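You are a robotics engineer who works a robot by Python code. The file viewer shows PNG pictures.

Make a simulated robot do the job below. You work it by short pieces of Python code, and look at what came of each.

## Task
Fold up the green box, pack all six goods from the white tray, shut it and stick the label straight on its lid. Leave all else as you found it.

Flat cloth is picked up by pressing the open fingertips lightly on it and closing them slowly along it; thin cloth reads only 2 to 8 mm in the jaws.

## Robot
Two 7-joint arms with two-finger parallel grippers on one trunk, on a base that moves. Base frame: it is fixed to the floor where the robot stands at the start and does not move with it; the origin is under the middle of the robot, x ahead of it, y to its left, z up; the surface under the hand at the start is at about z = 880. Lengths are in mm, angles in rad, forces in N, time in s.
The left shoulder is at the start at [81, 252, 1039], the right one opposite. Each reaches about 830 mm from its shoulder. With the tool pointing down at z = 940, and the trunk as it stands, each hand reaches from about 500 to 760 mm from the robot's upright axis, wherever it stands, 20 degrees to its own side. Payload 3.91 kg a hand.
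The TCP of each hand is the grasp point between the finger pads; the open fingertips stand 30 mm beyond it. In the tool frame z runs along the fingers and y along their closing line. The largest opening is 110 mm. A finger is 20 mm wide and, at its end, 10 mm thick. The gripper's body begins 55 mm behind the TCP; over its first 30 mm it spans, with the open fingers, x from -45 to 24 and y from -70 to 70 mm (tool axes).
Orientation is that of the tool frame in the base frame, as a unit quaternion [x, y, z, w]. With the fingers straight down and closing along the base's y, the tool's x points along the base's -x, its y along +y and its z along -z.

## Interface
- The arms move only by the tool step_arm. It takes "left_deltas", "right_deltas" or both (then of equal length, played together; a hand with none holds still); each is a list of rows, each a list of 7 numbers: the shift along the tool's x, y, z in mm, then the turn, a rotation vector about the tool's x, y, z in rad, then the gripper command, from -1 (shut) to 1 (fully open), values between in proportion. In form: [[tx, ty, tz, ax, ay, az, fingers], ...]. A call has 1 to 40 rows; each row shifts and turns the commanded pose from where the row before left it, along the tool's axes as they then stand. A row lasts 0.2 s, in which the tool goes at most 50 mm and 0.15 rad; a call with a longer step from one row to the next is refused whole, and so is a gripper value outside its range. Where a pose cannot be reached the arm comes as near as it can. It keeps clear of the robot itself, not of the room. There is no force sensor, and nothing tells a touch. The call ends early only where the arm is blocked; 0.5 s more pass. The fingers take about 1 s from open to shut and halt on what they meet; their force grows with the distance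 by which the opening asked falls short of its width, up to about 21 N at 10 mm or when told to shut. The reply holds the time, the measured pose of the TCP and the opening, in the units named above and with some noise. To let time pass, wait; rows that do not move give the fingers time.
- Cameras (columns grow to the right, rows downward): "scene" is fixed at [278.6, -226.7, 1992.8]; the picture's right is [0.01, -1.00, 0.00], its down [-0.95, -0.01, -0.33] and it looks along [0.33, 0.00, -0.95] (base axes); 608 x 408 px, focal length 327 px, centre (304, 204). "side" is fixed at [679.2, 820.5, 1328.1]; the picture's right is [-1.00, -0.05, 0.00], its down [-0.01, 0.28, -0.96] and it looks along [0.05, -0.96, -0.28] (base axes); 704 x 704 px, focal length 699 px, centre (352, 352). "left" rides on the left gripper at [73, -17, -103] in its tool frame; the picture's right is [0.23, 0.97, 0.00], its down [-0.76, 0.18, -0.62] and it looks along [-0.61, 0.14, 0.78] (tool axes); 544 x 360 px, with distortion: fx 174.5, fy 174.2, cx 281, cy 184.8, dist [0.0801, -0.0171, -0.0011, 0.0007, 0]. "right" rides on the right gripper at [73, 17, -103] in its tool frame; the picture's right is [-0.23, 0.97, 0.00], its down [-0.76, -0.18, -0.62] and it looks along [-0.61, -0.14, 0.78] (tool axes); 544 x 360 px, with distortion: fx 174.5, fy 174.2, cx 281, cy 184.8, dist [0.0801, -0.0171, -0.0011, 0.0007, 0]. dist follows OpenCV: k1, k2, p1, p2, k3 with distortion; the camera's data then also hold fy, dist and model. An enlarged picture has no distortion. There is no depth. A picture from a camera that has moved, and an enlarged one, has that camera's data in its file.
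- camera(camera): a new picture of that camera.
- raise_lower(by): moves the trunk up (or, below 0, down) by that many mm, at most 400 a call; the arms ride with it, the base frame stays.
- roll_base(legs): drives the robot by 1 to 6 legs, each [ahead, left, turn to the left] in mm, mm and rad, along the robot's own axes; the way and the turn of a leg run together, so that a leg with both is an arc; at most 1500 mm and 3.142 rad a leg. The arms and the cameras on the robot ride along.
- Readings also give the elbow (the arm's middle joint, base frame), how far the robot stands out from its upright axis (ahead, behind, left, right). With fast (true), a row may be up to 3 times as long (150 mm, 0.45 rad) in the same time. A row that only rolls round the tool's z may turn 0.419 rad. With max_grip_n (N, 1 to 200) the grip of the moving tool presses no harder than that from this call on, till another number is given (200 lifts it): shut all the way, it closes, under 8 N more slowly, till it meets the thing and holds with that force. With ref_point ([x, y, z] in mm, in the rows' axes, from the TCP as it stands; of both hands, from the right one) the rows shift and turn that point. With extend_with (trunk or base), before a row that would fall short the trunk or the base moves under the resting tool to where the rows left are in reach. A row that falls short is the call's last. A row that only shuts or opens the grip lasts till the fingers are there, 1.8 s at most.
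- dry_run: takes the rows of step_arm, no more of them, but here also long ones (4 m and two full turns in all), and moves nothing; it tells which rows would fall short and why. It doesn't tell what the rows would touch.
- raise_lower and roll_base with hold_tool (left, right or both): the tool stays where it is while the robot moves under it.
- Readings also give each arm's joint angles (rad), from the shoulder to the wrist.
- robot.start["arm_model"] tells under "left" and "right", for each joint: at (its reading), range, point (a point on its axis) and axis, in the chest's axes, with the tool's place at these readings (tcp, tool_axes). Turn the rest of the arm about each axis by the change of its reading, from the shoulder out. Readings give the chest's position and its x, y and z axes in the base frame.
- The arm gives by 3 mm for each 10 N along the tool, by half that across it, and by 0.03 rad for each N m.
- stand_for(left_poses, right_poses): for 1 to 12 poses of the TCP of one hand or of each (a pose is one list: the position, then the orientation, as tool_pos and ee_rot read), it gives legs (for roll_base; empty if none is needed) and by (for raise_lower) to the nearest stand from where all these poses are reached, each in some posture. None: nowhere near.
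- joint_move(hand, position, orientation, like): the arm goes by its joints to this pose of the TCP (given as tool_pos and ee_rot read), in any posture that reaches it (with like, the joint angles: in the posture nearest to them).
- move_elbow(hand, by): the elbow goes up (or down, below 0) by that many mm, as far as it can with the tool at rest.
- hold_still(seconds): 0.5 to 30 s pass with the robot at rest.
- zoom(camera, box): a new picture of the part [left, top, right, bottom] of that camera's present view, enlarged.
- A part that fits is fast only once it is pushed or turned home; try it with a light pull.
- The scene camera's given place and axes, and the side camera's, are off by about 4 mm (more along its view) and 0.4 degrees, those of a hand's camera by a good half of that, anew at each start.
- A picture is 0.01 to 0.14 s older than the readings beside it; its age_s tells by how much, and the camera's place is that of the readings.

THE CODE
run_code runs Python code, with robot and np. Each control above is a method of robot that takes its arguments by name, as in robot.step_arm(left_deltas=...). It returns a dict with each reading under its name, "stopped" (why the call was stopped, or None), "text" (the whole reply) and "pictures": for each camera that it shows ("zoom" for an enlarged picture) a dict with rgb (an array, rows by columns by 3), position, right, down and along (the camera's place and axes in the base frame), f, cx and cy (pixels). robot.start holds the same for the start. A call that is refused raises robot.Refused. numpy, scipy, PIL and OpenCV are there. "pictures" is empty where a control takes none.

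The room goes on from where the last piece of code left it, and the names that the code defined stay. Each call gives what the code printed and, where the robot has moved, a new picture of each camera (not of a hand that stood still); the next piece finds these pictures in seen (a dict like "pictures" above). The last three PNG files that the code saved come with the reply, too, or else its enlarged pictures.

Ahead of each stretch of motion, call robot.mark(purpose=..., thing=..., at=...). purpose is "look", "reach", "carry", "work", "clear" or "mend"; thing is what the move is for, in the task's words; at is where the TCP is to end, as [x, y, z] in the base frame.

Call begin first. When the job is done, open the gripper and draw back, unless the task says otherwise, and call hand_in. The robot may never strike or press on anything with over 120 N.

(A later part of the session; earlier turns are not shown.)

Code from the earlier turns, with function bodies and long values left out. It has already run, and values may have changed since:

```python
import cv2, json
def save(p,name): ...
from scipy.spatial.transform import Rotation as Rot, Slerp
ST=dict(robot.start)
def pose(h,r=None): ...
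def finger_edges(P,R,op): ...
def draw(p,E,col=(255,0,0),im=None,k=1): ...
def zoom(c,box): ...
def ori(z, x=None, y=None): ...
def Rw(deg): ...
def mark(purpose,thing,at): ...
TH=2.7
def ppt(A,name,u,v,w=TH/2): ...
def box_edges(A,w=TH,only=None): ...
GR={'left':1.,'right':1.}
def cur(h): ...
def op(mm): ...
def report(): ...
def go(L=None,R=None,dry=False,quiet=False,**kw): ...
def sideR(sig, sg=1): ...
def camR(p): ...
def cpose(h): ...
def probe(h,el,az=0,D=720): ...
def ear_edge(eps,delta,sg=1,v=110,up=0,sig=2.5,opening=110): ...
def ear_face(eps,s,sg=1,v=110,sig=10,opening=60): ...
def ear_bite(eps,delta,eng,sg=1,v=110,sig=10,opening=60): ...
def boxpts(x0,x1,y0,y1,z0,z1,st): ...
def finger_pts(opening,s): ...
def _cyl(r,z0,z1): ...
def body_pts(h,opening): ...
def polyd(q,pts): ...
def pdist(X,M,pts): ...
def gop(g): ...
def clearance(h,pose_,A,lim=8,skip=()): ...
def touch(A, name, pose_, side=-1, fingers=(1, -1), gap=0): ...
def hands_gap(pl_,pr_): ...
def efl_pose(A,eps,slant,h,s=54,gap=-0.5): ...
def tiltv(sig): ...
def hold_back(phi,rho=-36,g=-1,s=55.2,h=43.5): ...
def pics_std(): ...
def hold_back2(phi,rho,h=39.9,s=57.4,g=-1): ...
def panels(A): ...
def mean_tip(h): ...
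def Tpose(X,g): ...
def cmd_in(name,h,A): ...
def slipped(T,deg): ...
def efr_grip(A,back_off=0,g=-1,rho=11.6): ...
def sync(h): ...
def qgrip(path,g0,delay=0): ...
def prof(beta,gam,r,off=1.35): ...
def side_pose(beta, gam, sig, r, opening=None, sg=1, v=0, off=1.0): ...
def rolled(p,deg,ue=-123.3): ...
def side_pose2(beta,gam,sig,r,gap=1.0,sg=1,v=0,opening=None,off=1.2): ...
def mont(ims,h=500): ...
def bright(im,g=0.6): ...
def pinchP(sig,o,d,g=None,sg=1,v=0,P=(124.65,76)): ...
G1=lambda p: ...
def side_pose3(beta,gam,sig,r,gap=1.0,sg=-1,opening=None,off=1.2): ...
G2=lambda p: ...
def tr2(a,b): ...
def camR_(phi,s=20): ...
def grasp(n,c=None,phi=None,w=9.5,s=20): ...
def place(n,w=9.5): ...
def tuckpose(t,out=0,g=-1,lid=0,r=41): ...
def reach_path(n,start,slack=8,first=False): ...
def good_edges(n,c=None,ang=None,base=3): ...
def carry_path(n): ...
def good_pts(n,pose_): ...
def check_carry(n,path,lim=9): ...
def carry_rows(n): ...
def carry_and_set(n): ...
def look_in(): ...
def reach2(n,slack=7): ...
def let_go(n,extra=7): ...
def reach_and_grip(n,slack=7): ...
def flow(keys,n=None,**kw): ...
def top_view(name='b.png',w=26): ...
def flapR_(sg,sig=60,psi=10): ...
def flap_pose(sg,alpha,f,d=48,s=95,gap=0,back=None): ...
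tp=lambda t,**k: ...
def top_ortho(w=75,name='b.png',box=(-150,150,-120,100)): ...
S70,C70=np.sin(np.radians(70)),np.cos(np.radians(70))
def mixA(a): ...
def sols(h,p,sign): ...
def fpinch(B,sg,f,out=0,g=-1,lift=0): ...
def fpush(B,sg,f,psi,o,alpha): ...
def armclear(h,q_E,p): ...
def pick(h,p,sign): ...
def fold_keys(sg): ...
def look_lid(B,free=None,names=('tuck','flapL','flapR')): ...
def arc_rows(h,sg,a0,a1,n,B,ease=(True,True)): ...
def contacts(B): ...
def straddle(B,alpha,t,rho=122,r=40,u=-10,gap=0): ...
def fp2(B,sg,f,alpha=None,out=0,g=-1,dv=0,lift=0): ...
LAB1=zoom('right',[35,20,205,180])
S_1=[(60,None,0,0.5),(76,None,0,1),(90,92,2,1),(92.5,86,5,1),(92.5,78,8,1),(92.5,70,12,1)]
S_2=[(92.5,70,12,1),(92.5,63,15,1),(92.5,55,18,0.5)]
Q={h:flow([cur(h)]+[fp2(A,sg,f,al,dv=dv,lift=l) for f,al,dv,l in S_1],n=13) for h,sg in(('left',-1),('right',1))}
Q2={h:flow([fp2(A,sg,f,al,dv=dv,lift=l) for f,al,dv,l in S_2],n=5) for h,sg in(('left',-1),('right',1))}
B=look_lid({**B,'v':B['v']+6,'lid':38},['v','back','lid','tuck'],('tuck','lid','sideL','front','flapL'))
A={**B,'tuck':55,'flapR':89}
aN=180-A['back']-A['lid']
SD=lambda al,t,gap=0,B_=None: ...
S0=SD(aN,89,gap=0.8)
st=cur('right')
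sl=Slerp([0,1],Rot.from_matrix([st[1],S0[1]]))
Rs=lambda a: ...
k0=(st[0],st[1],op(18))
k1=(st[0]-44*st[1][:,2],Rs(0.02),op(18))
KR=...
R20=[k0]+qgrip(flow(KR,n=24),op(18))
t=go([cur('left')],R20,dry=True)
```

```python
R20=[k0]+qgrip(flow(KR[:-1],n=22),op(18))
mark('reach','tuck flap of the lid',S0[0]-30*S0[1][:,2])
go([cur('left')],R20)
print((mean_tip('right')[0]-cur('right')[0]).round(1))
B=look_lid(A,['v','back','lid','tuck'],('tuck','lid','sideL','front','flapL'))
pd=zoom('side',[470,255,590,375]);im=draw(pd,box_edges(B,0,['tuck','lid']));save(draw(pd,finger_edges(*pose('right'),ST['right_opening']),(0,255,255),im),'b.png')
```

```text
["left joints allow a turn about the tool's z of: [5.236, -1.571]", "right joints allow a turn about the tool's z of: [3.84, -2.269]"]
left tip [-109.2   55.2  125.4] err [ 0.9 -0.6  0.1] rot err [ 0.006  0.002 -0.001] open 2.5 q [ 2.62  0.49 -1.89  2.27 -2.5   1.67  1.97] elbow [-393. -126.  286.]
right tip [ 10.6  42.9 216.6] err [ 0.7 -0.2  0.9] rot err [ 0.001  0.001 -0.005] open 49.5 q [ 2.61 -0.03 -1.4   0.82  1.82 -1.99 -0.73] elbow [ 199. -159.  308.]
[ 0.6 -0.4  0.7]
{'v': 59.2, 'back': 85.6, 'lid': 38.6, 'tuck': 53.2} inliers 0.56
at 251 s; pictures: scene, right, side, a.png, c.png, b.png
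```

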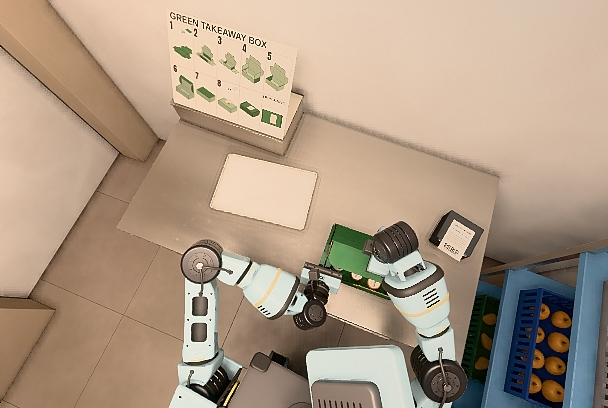

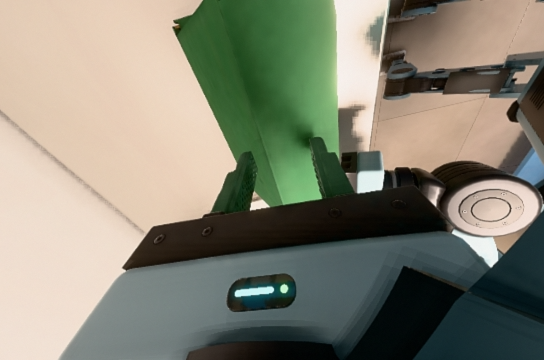

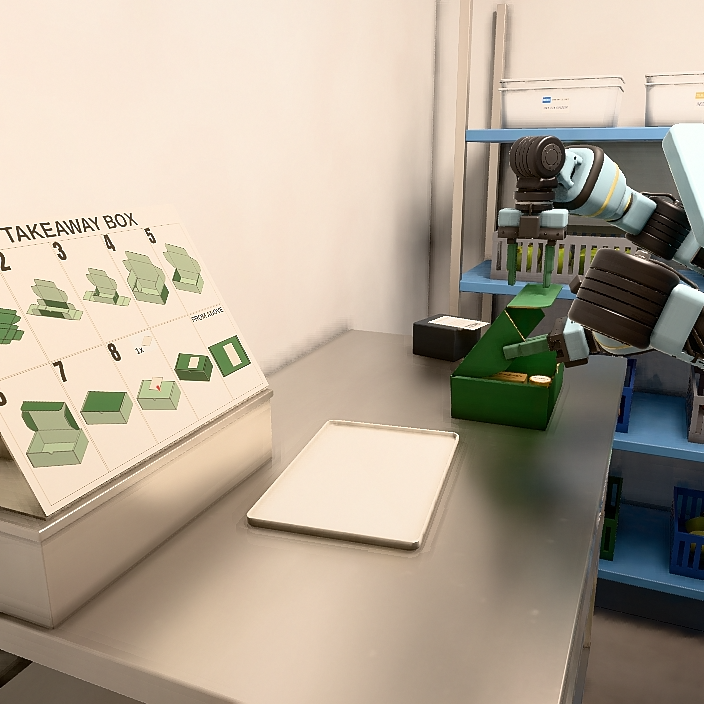

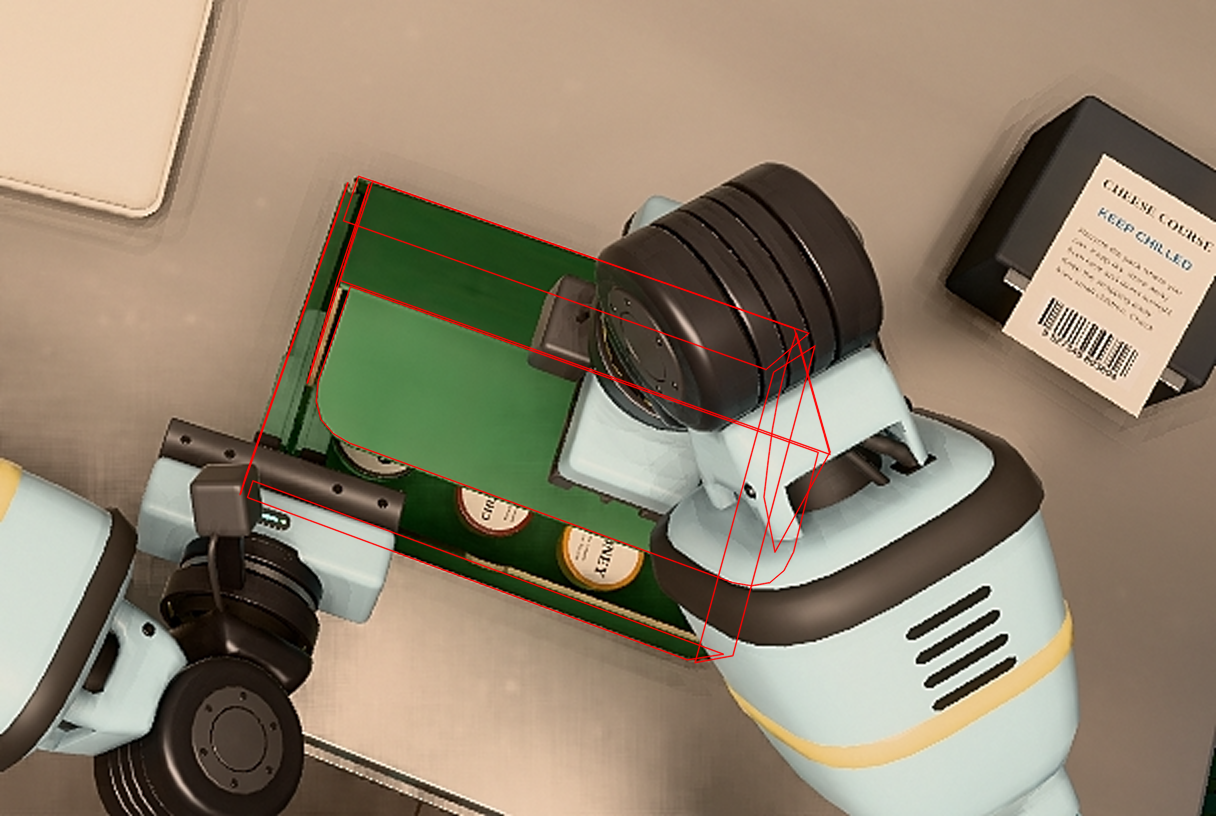

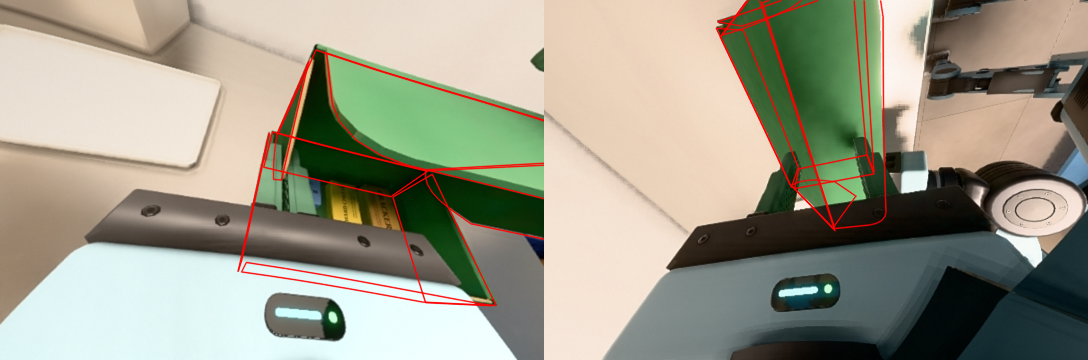

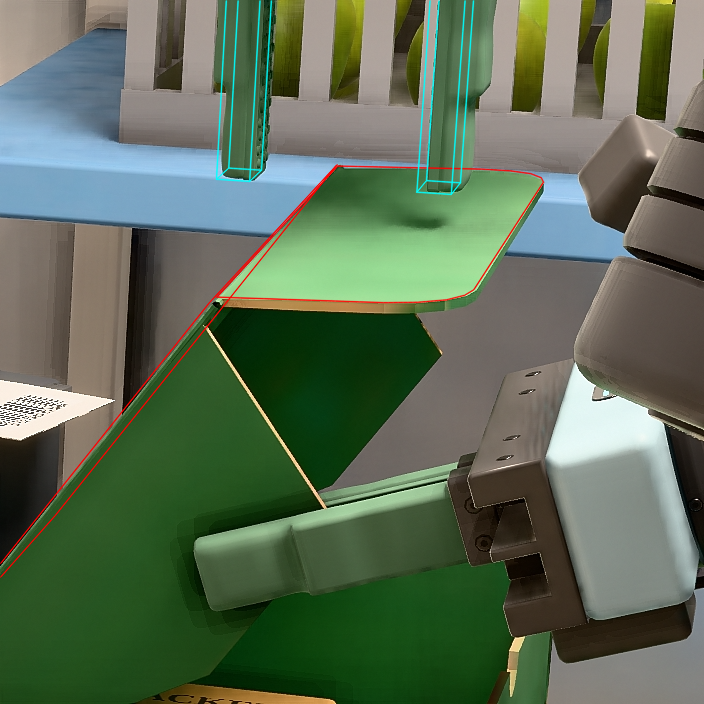

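```python
A={**B,'flapR':89};aN=180-A['back']-A['lid'];sync('right');ER=np.array([0,1.0,0])
SD=lambda al,t,gap=0,B_=None:(lambda p:(p[0]+ER,p[1],p[2]))(straddle(A if B_ is None else B_,al,t,rho=128,r=41,u=5,gap=gap))
S0=SD(aN,89,gap=0.3);S0=(S0[0],S0[1],GR['right'])
mark('work','tuck flap of the lid',S0[0]-30*S0[1][:,2])
go([cur('left')],flow([cur('right'),S0],n=5))
B=look_lid({**A,'tuck':88},['v','back','lid','tuck'],('tuck','lid','sideL','front','flapL'))
def side_close(B,box=(470,255,590,375),name='b.png'):
    pd=zoom('side',box);im=draw(pd,box_edges(B,0,['tuck','lid','front']));save(draw(pd,finger_edges(*pose('right'),ST['right_opening']),(0,255,255),im),name)
side_close(B)
def stop_pose(B,gap=1.0,o=18,u=-62,w=55):
    ps_=np.radians(-10);R=Rw(B['yaw'])@ori([S70*np.cos(ps_),S70*np.sin(ps_),-C70],x=[0,0,1])
    C=ppt(B,'back',u,79+w,-gap);yf=R[:,1]*-np.sign(R[1,1]);return C-10*R[:,0]-(o/2+9.3)*yf,R,op(o)
STP=stop_pose(A);st=cur('left');sl=Slerp([0,1],Rot.from_matrix([st[1],STP[1]]));Rs=lambda a:sl(a).as_matrix()
k0=(st[0],st[1],op(18));k1=(st[0]-44*st[1][:,2],Rs(0.0),op(18))
KL_=[k0,k1,(np.array([-160,8,134]),Rs(0.22),op(18)),(np.array([-182,80,110]),Rs(0.6),op(18)),(np.array([-160,170,76]),Rs(0.92),op(18)),(STP[0]+[-35,12,10],STP[1],op(18)),STP]
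L21=[k0]+flow(KL_,n=19)
for i,p in enumerate(L21): print(i,p[0].round(0),clearance('left',p,{**B,'flapL':89},lim=12),hands_gap(p,cur('right')))
t=go(L21,[cur('right')],dry=True)
for k in KL_[1:]: print(pick('left',k,True))
```

```text
["left joints allow a turn about the tool's z of: [5.236, -1.571]", "right joints allow a turn about the tool's z of: [3.84, -2.269]"]
left tip [-108.8   54.5  125.4] err [ 1.2 -1.2  0.1] rot err [ 0.007  0.004 -0.003] open 2.5 q [ 2.61  0.49 -1.9   2.27 -2.5   1.68  1.98] elbow [-394. -129.  286.]
right tip [  5.6  48.7 182.3] err [-0.3  0.1  1.4] rot err [ 0.006 -0.005  0.   ] open 49.6 q [ 2.55  0.   -1.43  0.92  1.81 -1.91 -0.7 ] elbow [ 213. -154.  291.]
{'v': 59.1, 'back': 85.2, 'lid': 39.4, 'tuck': 85.3} inliers 0.54
0 [-110.   56.  125.] {'f+:tuck': 7.0, 'f+:flapL': 9.8, 'f-:flapL': 3.7} 56.0
1 [-109.   39.  131.] {'f+:tuck': 8.0, 'f+:flapL': 10.9, 'f-:flapL': 3.2} 65.0
2 [-108.   14.  140.] {'f+:tuck': 8.5, 'f-:flapL': 5.2} 83.0
3 [-118.   11.  139.] {'f+:flapL': 7.3} 101.0
4 [-140.    9.  137.] {} 124.0
5 [-158.    8.  135.] {} 142.0
6 [-165.   10.  132.] {} 151.0
7 [-171.   20.  128.] {} 158.0
8 [-176.   34.  124.] {} 165.0
9 [-179.   50.  119.] {} 172.0
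10 [-182.   68.  114.] {} 176.0
11 [-182.   85.  108.] {} 179.0
12 [-180.  106.  102.] {} 182.0
13 [-177.  131.   95.] {} 185.0
14 [-171.  153.   88.] {} 190.0
15 [-163.  168.   79.] {} 194.0
16 [-144.  172.   69.] {} 187.0
17 [-103.  174.   58.] {} 168.0
18 [-76. 168.  50.] {'f+:back': 6.2, 'f+:lid': 7.6, 'f+:ebL': 10.5, 'f+:flapL': 10.7} 156.0
19 [-63. 162.  47.] {'f+:back': 0.2, 'f+:lid': 3.4, 'f+:ebL': 6.5, 'f+:flapL': 6.6, 'f+:sideL': 11.5} 151.0
left 20 rows, max 43.6 0.123
right 20 rows, max 0.0 0.0
left hand would fall short: row 5, 6, 7 (row 5: joint 4 at its end (1 is at the shoulder); short by 5.0 mm and 0.017 rad; another posture of the arm reaches the last pose; with extend_with the robot looks for a place from which the rows are in reach)
(np.float64(0.14), array([ 2.63,  0.47, -1.81,  2.37, -2.41,  1.79,  2.01]), array([-389., -129.,  294.]), 159)
NONE
(np.float64(0.51), array([ 1.49,  1.06, -0.66,  2.  , -1.51,  0.76, -0.21]), array([-554., -238.,   67.]), 50)
(np.float64(0.67), array([ 1.94,  0.64, -1.1 ,  0.95, -0.75,  1.34, -1.3 ]), array([-439., -124.,  110.]), 48)
(np.float64(0.54), array([ 1.99,  0.4 , -1.17,  0.65, -0.72,  1.47, -1.45]), array([-365.,  -95.,  118.]), 56)
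(np.float64(0.64), array([ 1.94,  0.4 , -1.13,  0.79, -0.78,  1.37, -1.39]), array([-364.,  -97.,  102.]), 40)
at 252 s; pictures: scene, right, side, a.png, c.png, b.png
```

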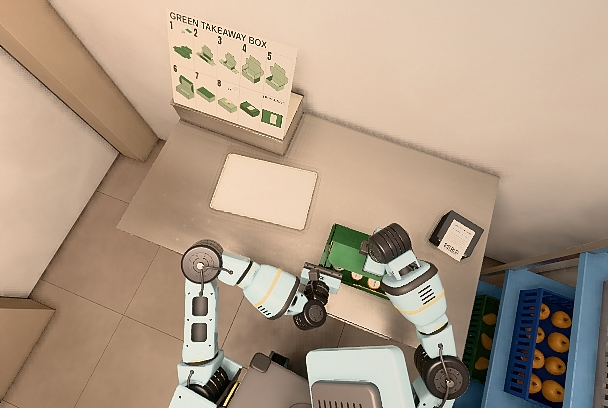

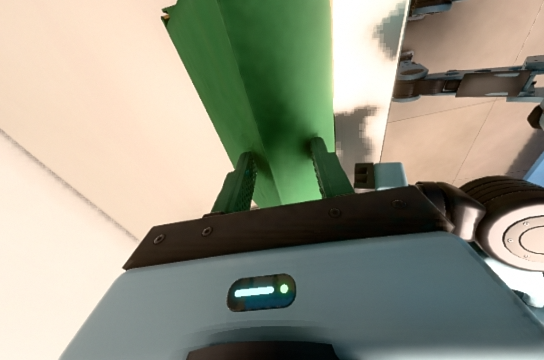

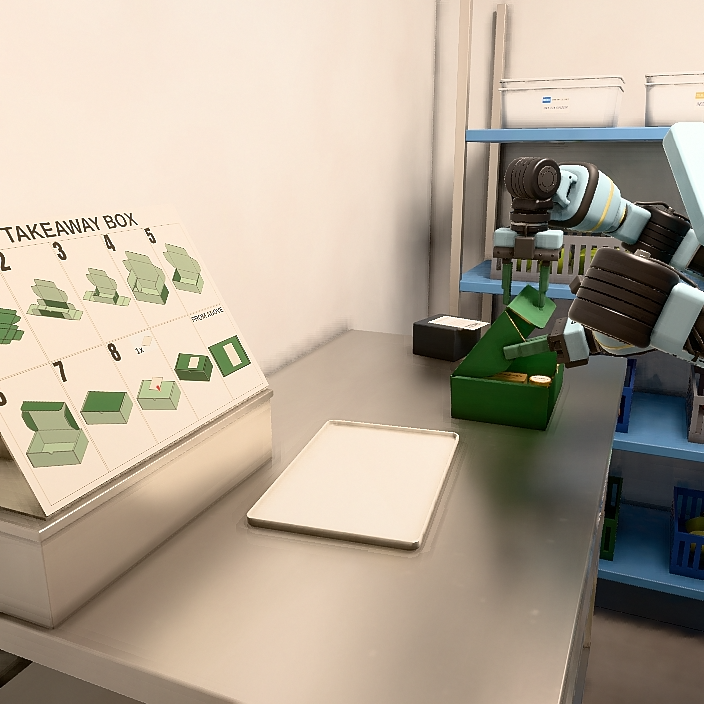

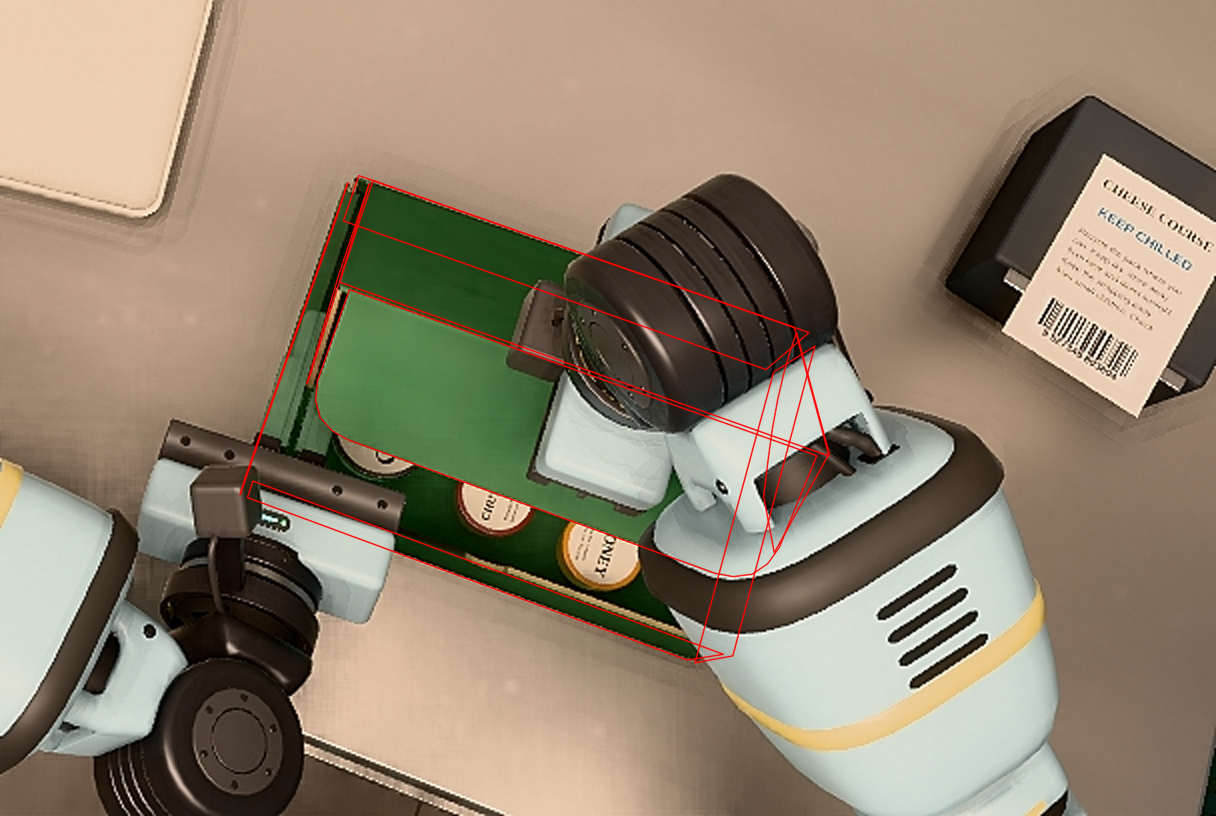

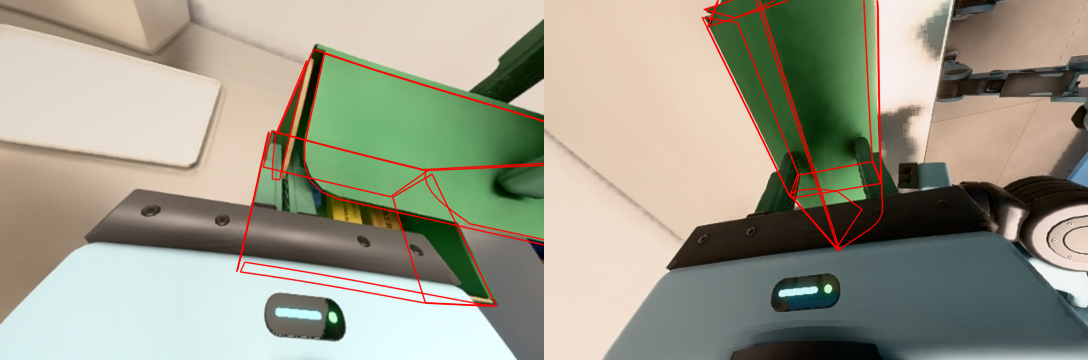

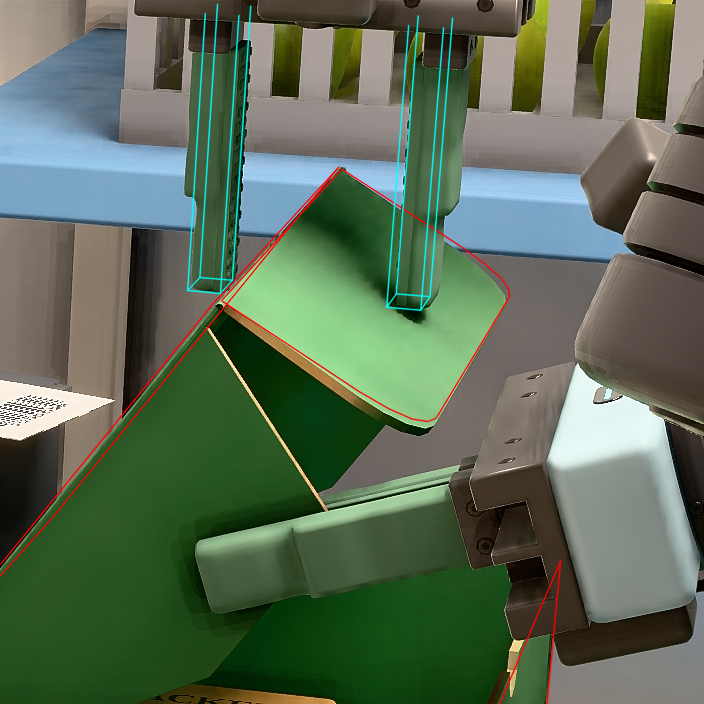

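```python
KL_=[k0,k1,(np.array([-148,17,138]),Rs(0.04),op(18)),(np.array([-184,62,128]),Rs(0.24),op(18)),(np.array([-186,118,105]),Rs(0.6),op(18)),(np.array([-160,172,76]),Rs(0.92),op(18)),(STP[0]+[-35,13,10],STP[1],op(18)),(STP[0]+[0,1.5,0],STP[1],op(18))]
L21=[k0]+flow(KL_,n=20)
for i,p in enumerate(L21):
    c=clearance('left',p,{**B,'flapL':89},lim=12)
    if c: print(i,p[0].round(0),c)
t=go(L21,[cur('right')],dry=True);assert 'every row' in t
mark('reach','back of the box, to hold it',STP[0]-30*STP[1][:,2])
go(L21,[cur('right')])
print((mean_tip('left')[0]-cur('left')[0]).round(1))
B=look_lid({**B,'flapL':89},['v','back','lid','tuck'],('tuck','lid','sideL','front','flapL'))
side_close(B,(440,255,590,405))
```

```text
0 [-110.   56.  125.] {'f+:tuck': 7.0, 'f+:flapL': 9.8, 'f-:flapL': 3.7}
1 [-109.   37.  132.] {'f+:tuck': 8.1, 'f+:flapL': 10.9, 'f-:flapL': 3.3}
2 [-108.   14.  140.] {'f+:tuck': 8.5, 'f-:flapL': 5.2}
3 [-144.   16.  138.] {'f+:flapL': 11.7}
19 [-76. 169.  50.] {'f+:back': 7.3, 'f+:lid': 8.6, 'f+:ebL': 11.6, 'f+:flapL': 11.8}
20 [-63. 164.  47.] {'f+:back': 1.7, 'f+:lid': 4.8, 'f+:ebL': 7.9, 'f+:flapL': 8.0}
left 21 rows, max 42.2 0.119
right 21 rows, max 0.0 0.0
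every row is in reach
["left joints allow a turn about the tool's z of: [4.363, -1.745]", "right joints allow a turn about the tool's z of: [3.84, -2.269]"]
left tip [-65.  162.8  47.1] err [-1.7 -1.   0.5] rot err [-0.001  0.001  0.005] open 17.3 q [ 2.38  0.32 -2.4   0.79 -2.71 -1.29  1.3 ] elbow [-346.  -94.  203.]
right tip [  6.5  47.5 181.4] err [ 0.6 -1.2  0.5] rot err [ 0.003 -0.005  0.   ] open 49.7 q [ 2.55  0.   -1.43  0.92  1.81 -1.92 -0.69] elbow [ 213. -154.  291.]
[-1.5 -0.9  0.7]
{'v': 59.0, 'back': 85.5, 'lid': 39.1, 'tuck': 85.3} inliers 0.45
at 257 s; pictures: scene, left, side, a.png, c.png, b.png
```

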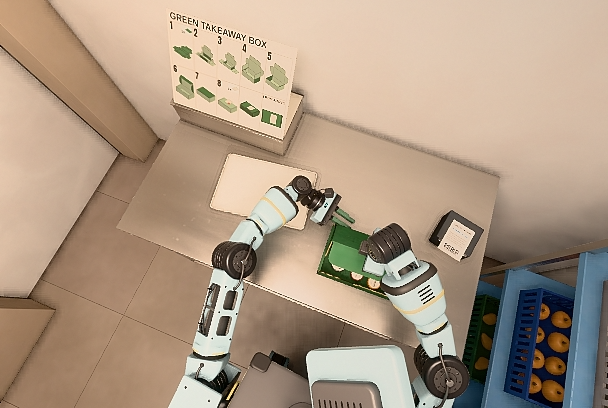

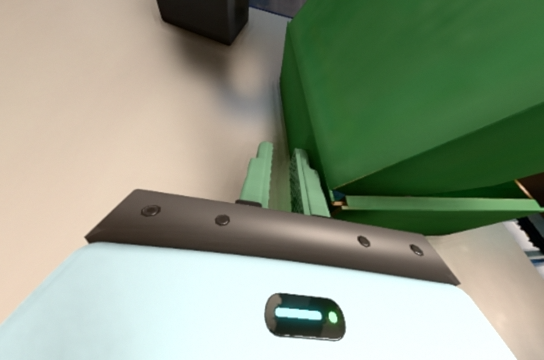

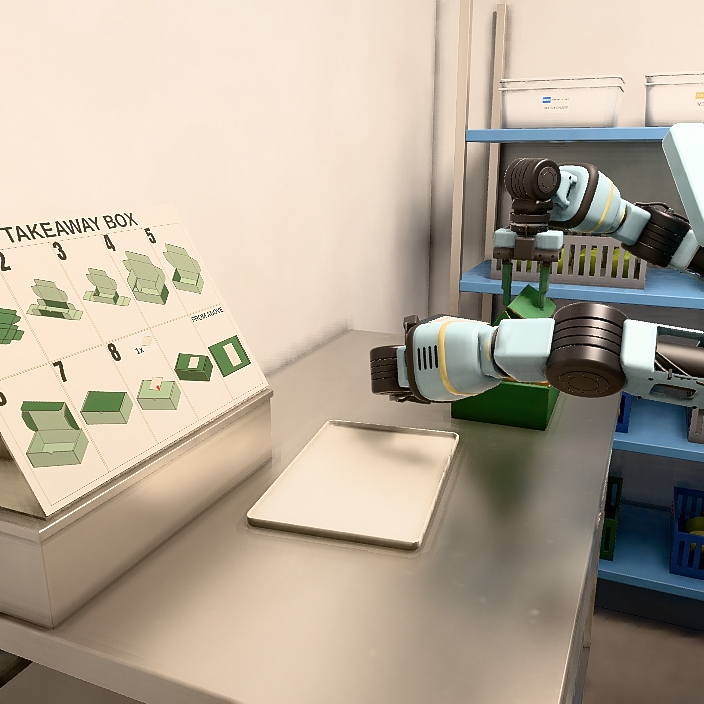

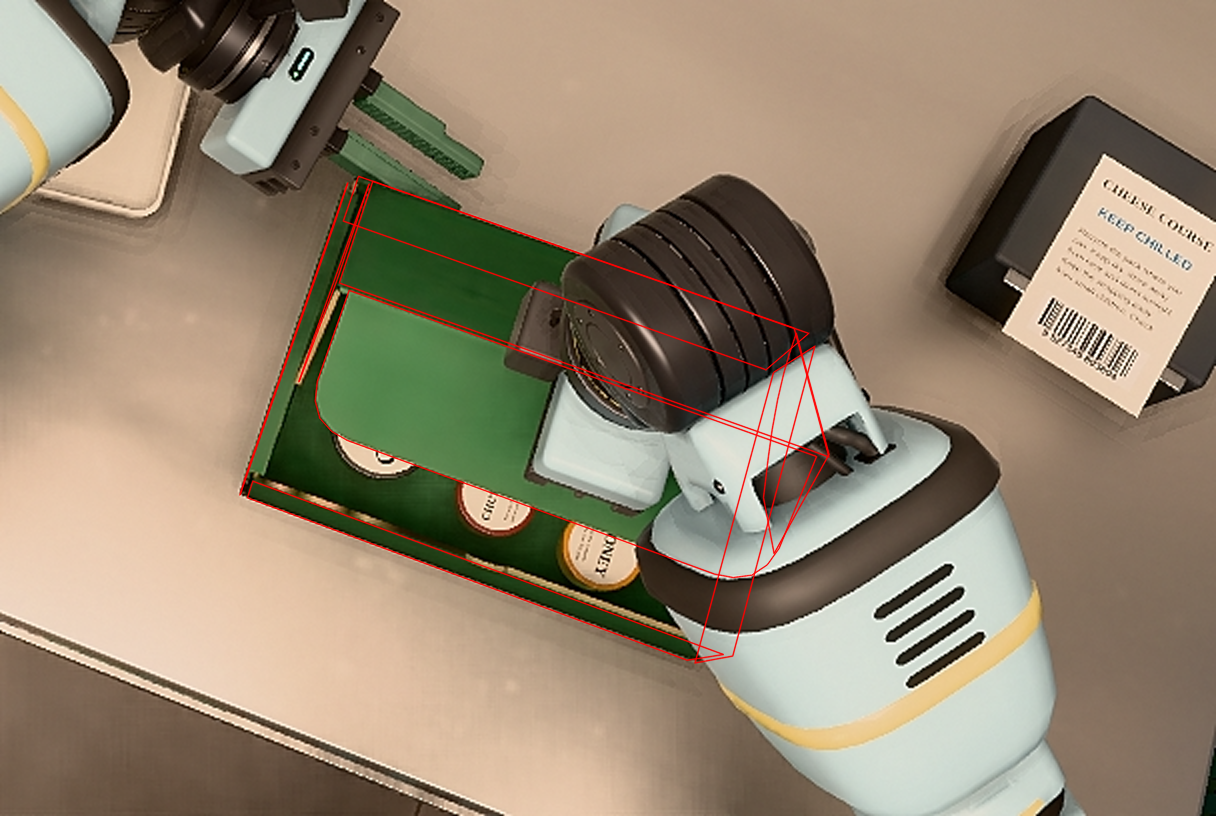

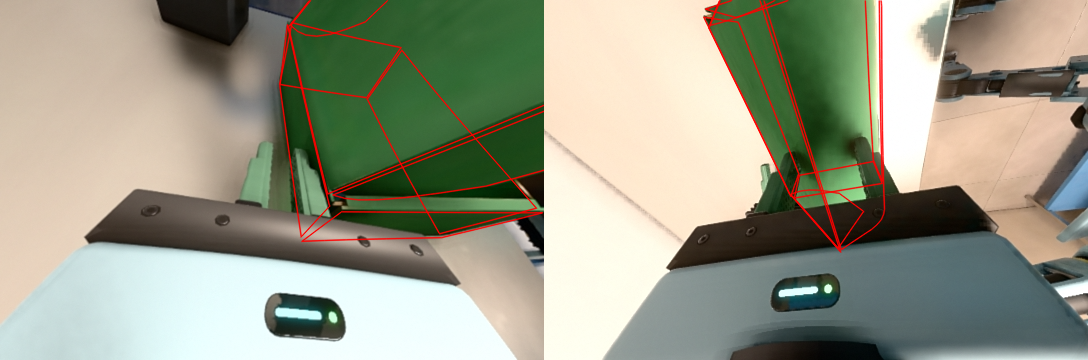

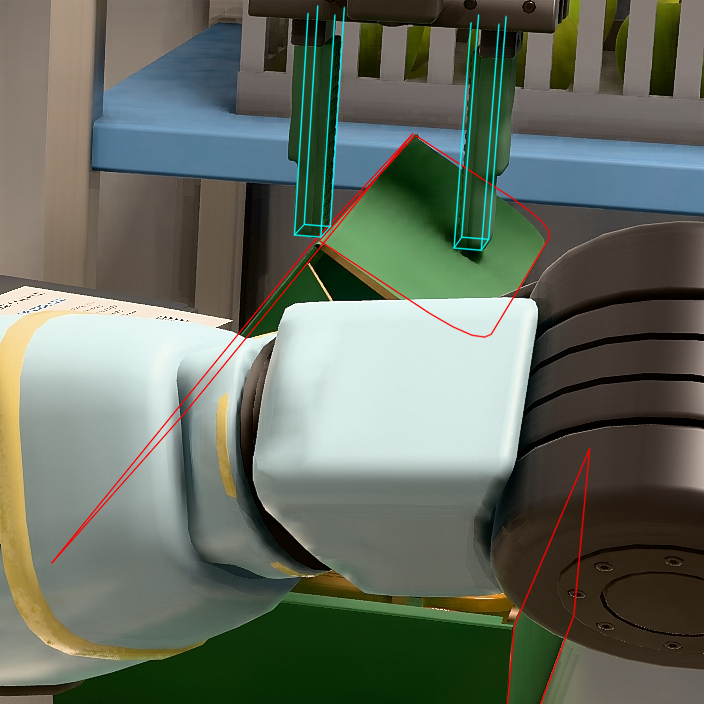

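```python
A={**B,'v':59.3}
ST_=[(50,99),(44,107),(37,108),(30,108)]
R22=qgrip(flow([cur('right')]+[SD(a,t) for a,t in ST_],n=11),GR['right'])
for p in R22: print(p[0].round(0),round(gop(p[2]),1),end=' | ')
t=go([cur('left')],R22+[SD(25,108),SD(20,108)],dry=True);assert 'every row' in t
mark('work','tuck flap of the lid',R22[-1][0]-30*R22[-1][1][:,2])
go([cur('left')],R22)
B=look_lid({**A,'lid':180-A['back']-30,'tuck':105},['v','yaw','lid','tuck'],('tuck','lid','sideL','front'))
pr=zoom('right',[160,0,420,210]);save(draw(pr,box_edges(B,0,['tuck','lid','front']),im=cv2.resize(bright(pr['rgb']),None,fx=2,fy=2,interpolation=cv2.INTER_CUBIC),k=2),'b.png')
```

```text
[  6.  48. 179.] 49.9 | [  6.  46. 176.] 49.9 | [  6.  43. 172.] 49.9 | [  6.  41. 167.] 49.9 | [  6.  38. 163.] 45.9 | [  6.  36. 158.] 45.9 | [  6.  33. 153.] 45.9 | [  6.  28. 145.] 45.9 | [  6.  23. 136.] 45.9 | [  6.  20. 129.] 45.9 | [  6.  18. 125.] 45.9 | left 13 rows, max 0.0 0.0
right 13 rows, max 14.3 0.087
every row is in reach
["left joints allow a turn about the tool's z of: [4.363, -1.745]", "right joints allow a turn about the tool's z of: [3.316, -2.967]"]
left tip [-64.4 163.6  47. ] err [-1.1 -0.2  0.4] rot err [0.001 0.003 0.002] open 17.4 q [ 2.37  0.32 -2.4   0.79 -2.71 -1.29  1.31] elbow [-344.  -92.  206.]
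right tip [  3.5  17.4 125.9] err [-2.9 -0.9  0.5] rot err [ 0.004 -0.002  0.   ] open 46.1 q [ 2.55  0.31 -1.57  1.91  1.27 -1.52 -0.05] elbow [ 313. -169.  283.]
{'v': 59.1, 'yaw': 1.2, 'lid': 64.5, 'tuck': 107.1} inliers 0.38
at 259 s; pictures: scene, right, side, a.png, c.png, b.png
```

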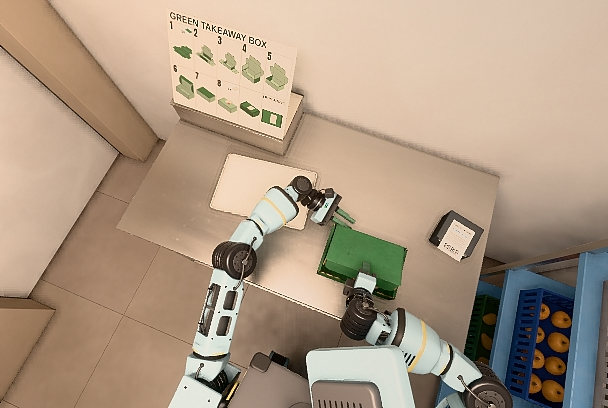

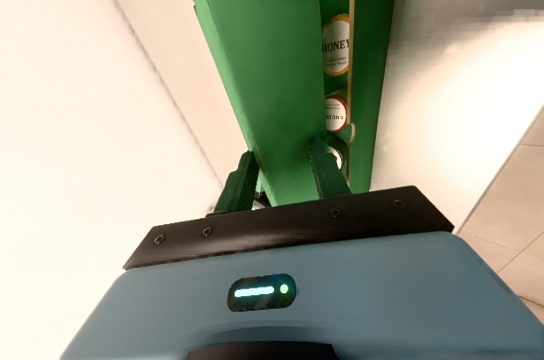

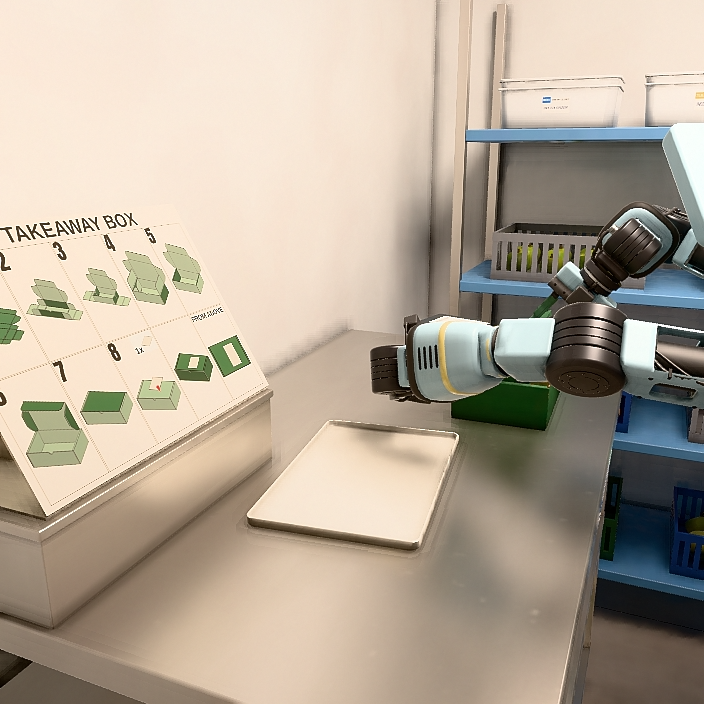

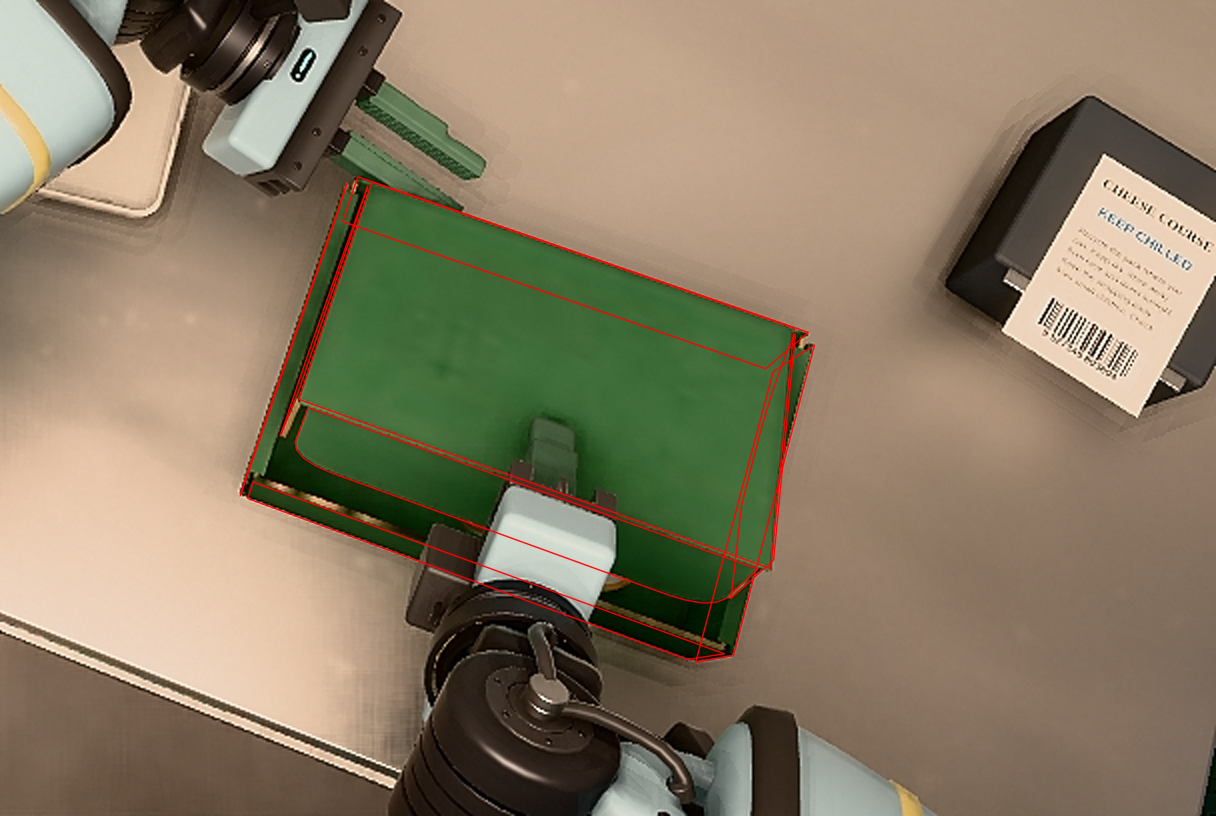

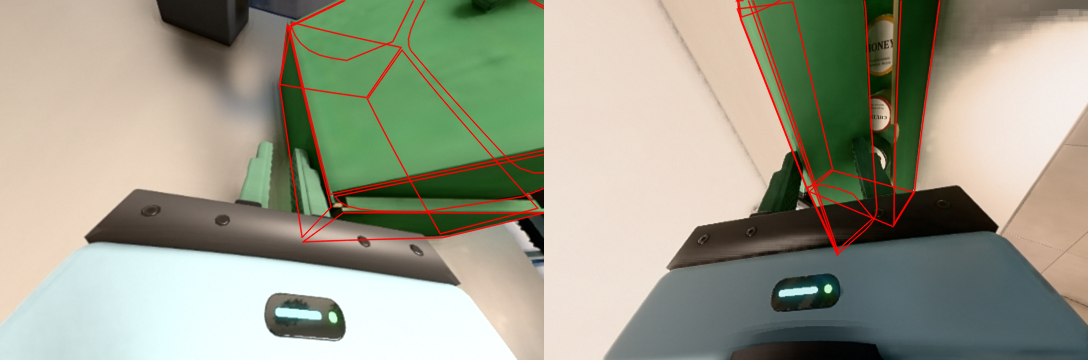

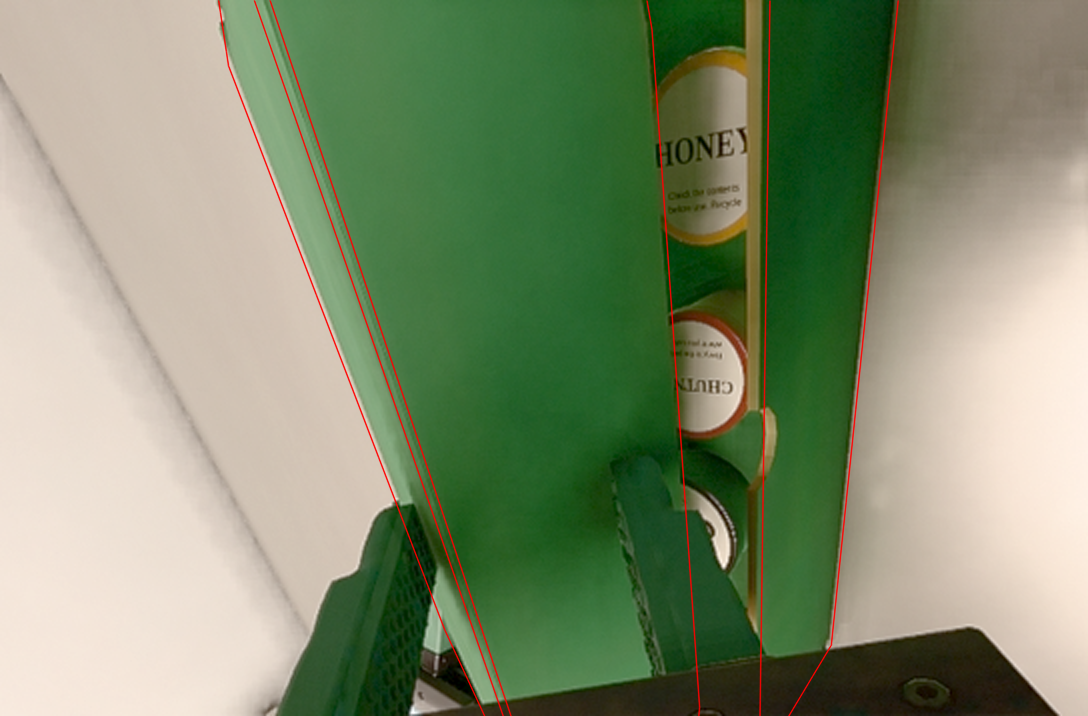

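```python
import inspect
B=look_lid(B)
report()
for al in (30,25,20,15,10,5,0):
    Bb={**B,'lid':180-B['back']-al,'tuck':107}
    print(al,'fold',ppt(Bb,'lid',0,306.5,0).round(1),'tip',ppt(Bb,'tuck',0,306.5+67,0).round(1),'front finger',ppt(Bb,'tuck',5,306.5+41,0).round(1), 'SD',SD(al,108)[0].round(1), SD(al,108)[1][:,2].round(2))
print('front wall top', ppt(B,'front',0,-152,0).round(1), ppt(B,'front',0,-152,TH).round(1),TH)
```

```text
left tip [-64.4 163.6  47. ] err [-1.1 -0.2  0.4] rot err [0.001 0.003 0.002] open 17.4 q [ 2.37  0.32 -2.4   0.79 -2.71 -1.29  1.31] elbow [-344.  -92.  206.]
right tip [  3.5  17.4 125.9] err [-2.9 -0.9  0.5] rot err [ 0.004 -0.002  0.   ] open 46.1 q [ 2.55  0.31 -1.57  1.91  1.27 -1.52 -0.05] elbow [ 313. -169.  283.]
30 fold [  1.7  10.7 152.5] tip [ 2.1 -6.3 86.4] front finger [  6.9  -0.4 111.7] SD [  6.4  18.2 125.4] [-0.01  0.64 -0.77]
25 fold [  1.8   4.4 140.6] tip [ 2.1 -6.8 73.3] front finger [ 7.  -3.1 99. ] SD [  6.5  14.3 114.2] [-0.01  0.7  -0.71]
20 fold [  1.9  -0.9 128.2] tip [ 2.1 -6.2 60.1] front finger [ 7.  -4.7 86.1] SD [  6.6  11.3 102.6] [-0.01  0.76 -0.65]
15 fold [  2.   -5.  115.4] tip [ 2.  -4.4 47.1] front finger [ 7.  -5.2 73.1] SD [ 6.6  9.3 90.8] [-0.01  0.82 -0.58]
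10 fold [  2.1  -8.1 102.3] tip [ 2.  -1.5 34.3] front finger [ 7.  -4.5 60.1] SD [ 6.6  8.4 78.9] [-0.02  0.86 -0.51]
5 fold [ 2.1 -9.9 88.9] tip [ 1.9  2.6 21.8] front finger [ 7.  -2.7 47.2] SD [ 6.6  8.5 67. ] [-0.02  0.9  -0.43]
0 fold [  2.1 -10.6  75.5] tip [1.8 7.7 9.7] front finger [ 6.9  0.2 34.5] SD [ 6.6  9.6 55.1] [-0.02  0.94 -0.35]
front wall top [  2.4 -21.9  74.3] [  2.3 -19.2  74.4] 2.7
at 259 s; pictures: a.png, c.png, b.png
```

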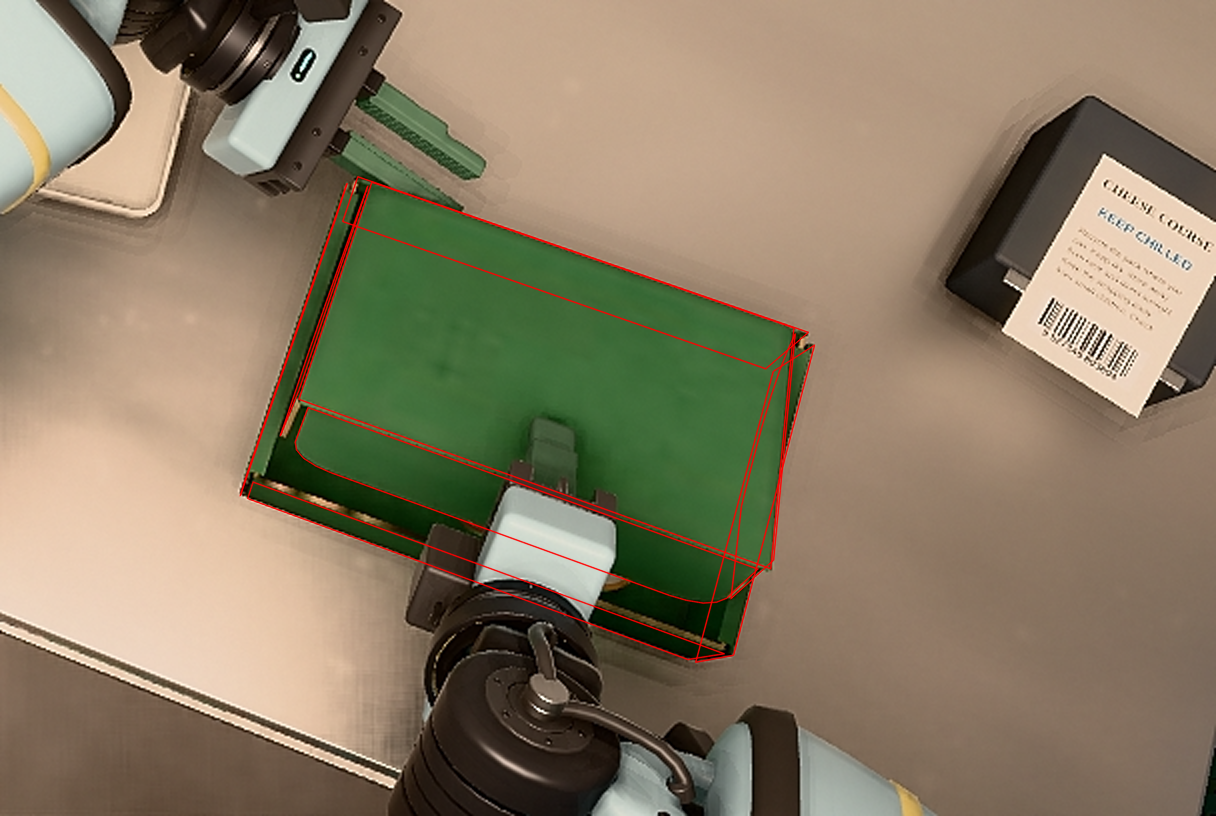

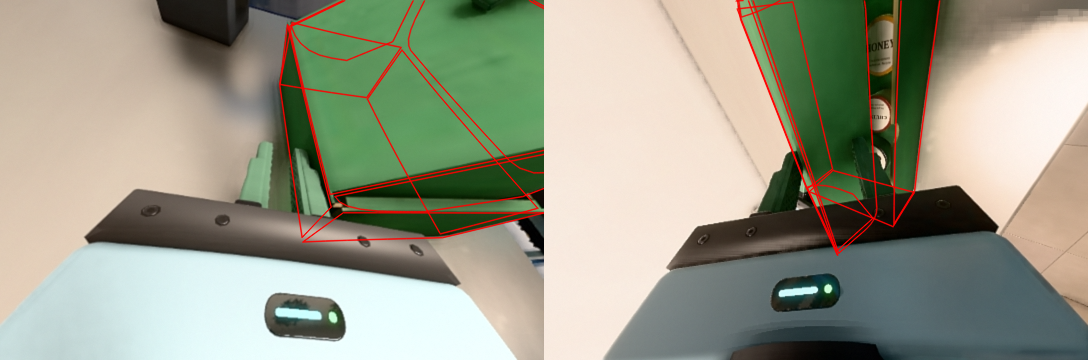

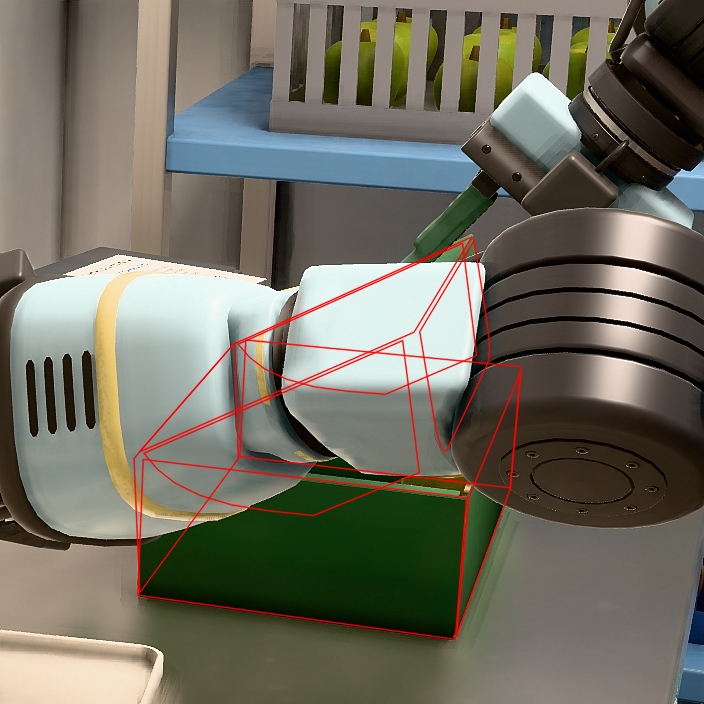

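```python
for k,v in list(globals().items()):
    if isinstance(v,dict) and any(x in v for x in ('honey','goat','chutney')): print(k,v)
pr=zoom('right',[230,0,400,200]);save(draw(pr,box_edges(B,0,['tuck','front'])),'a.png');save(pr['rgb'],'b.png')
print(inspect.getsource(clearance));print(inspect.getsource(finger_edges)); print(ER)
```

```text
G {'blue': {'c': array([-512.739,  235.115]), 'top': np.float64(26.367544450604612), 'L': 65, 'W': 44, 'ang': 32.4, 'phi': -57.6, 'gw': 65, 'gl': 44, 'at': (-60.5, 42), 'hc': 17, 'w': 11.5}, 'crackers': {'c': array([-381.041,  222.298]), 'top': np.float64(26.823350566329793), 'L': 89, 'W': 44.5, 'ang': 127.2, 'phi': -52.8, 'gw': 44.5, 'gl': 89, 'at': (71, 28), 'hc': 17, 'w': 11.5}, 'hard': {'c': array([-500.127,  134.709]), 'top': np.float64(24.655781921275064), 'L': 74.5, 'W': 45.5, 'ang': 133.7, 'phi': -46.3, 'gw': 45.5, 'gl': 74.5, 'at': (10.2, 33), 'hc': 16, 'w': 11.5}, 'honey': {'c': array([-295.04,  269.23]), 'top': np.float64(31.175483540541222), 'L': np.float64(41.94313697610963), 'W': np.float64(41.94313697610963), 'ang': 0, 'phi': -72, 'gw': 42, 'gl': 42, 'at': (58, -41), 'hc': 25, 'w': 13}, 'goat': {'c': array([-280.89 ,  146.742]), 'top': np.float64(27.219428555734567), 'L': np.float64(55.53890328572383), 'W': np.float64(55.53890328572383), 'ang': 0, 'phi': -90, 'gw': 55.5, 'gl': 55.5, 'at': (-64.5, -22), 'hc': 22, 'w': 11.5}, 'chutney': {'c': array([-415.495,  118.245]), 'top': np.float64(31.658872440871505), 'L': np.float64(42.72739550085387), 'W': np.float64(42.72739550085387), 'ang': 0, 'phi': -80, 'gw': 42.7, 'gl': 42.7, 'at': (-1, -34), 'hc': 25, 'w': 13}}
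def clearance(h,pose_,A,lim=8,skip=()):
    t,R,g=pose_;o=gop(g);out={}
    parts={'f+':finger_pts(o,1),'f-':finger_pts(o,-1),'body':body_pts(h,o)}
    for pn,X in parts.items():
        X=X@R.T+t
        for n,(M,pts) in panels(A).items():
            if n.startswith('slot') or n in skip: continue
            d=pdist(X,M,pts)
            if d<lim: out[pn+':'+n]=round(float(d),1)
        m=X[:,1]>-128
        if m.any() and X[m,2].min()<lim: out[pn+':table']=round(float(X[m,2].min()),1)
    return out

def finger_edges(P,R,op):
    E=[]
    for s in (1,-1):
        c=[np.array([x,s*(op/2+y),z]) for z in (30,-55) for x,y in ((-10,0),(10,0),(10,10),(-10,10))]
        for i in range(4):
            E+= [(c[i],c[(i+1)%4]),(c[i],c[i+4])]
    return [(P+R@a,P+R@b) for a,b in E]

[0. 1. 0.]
at 259 s; pictures: a.png, b.png
```

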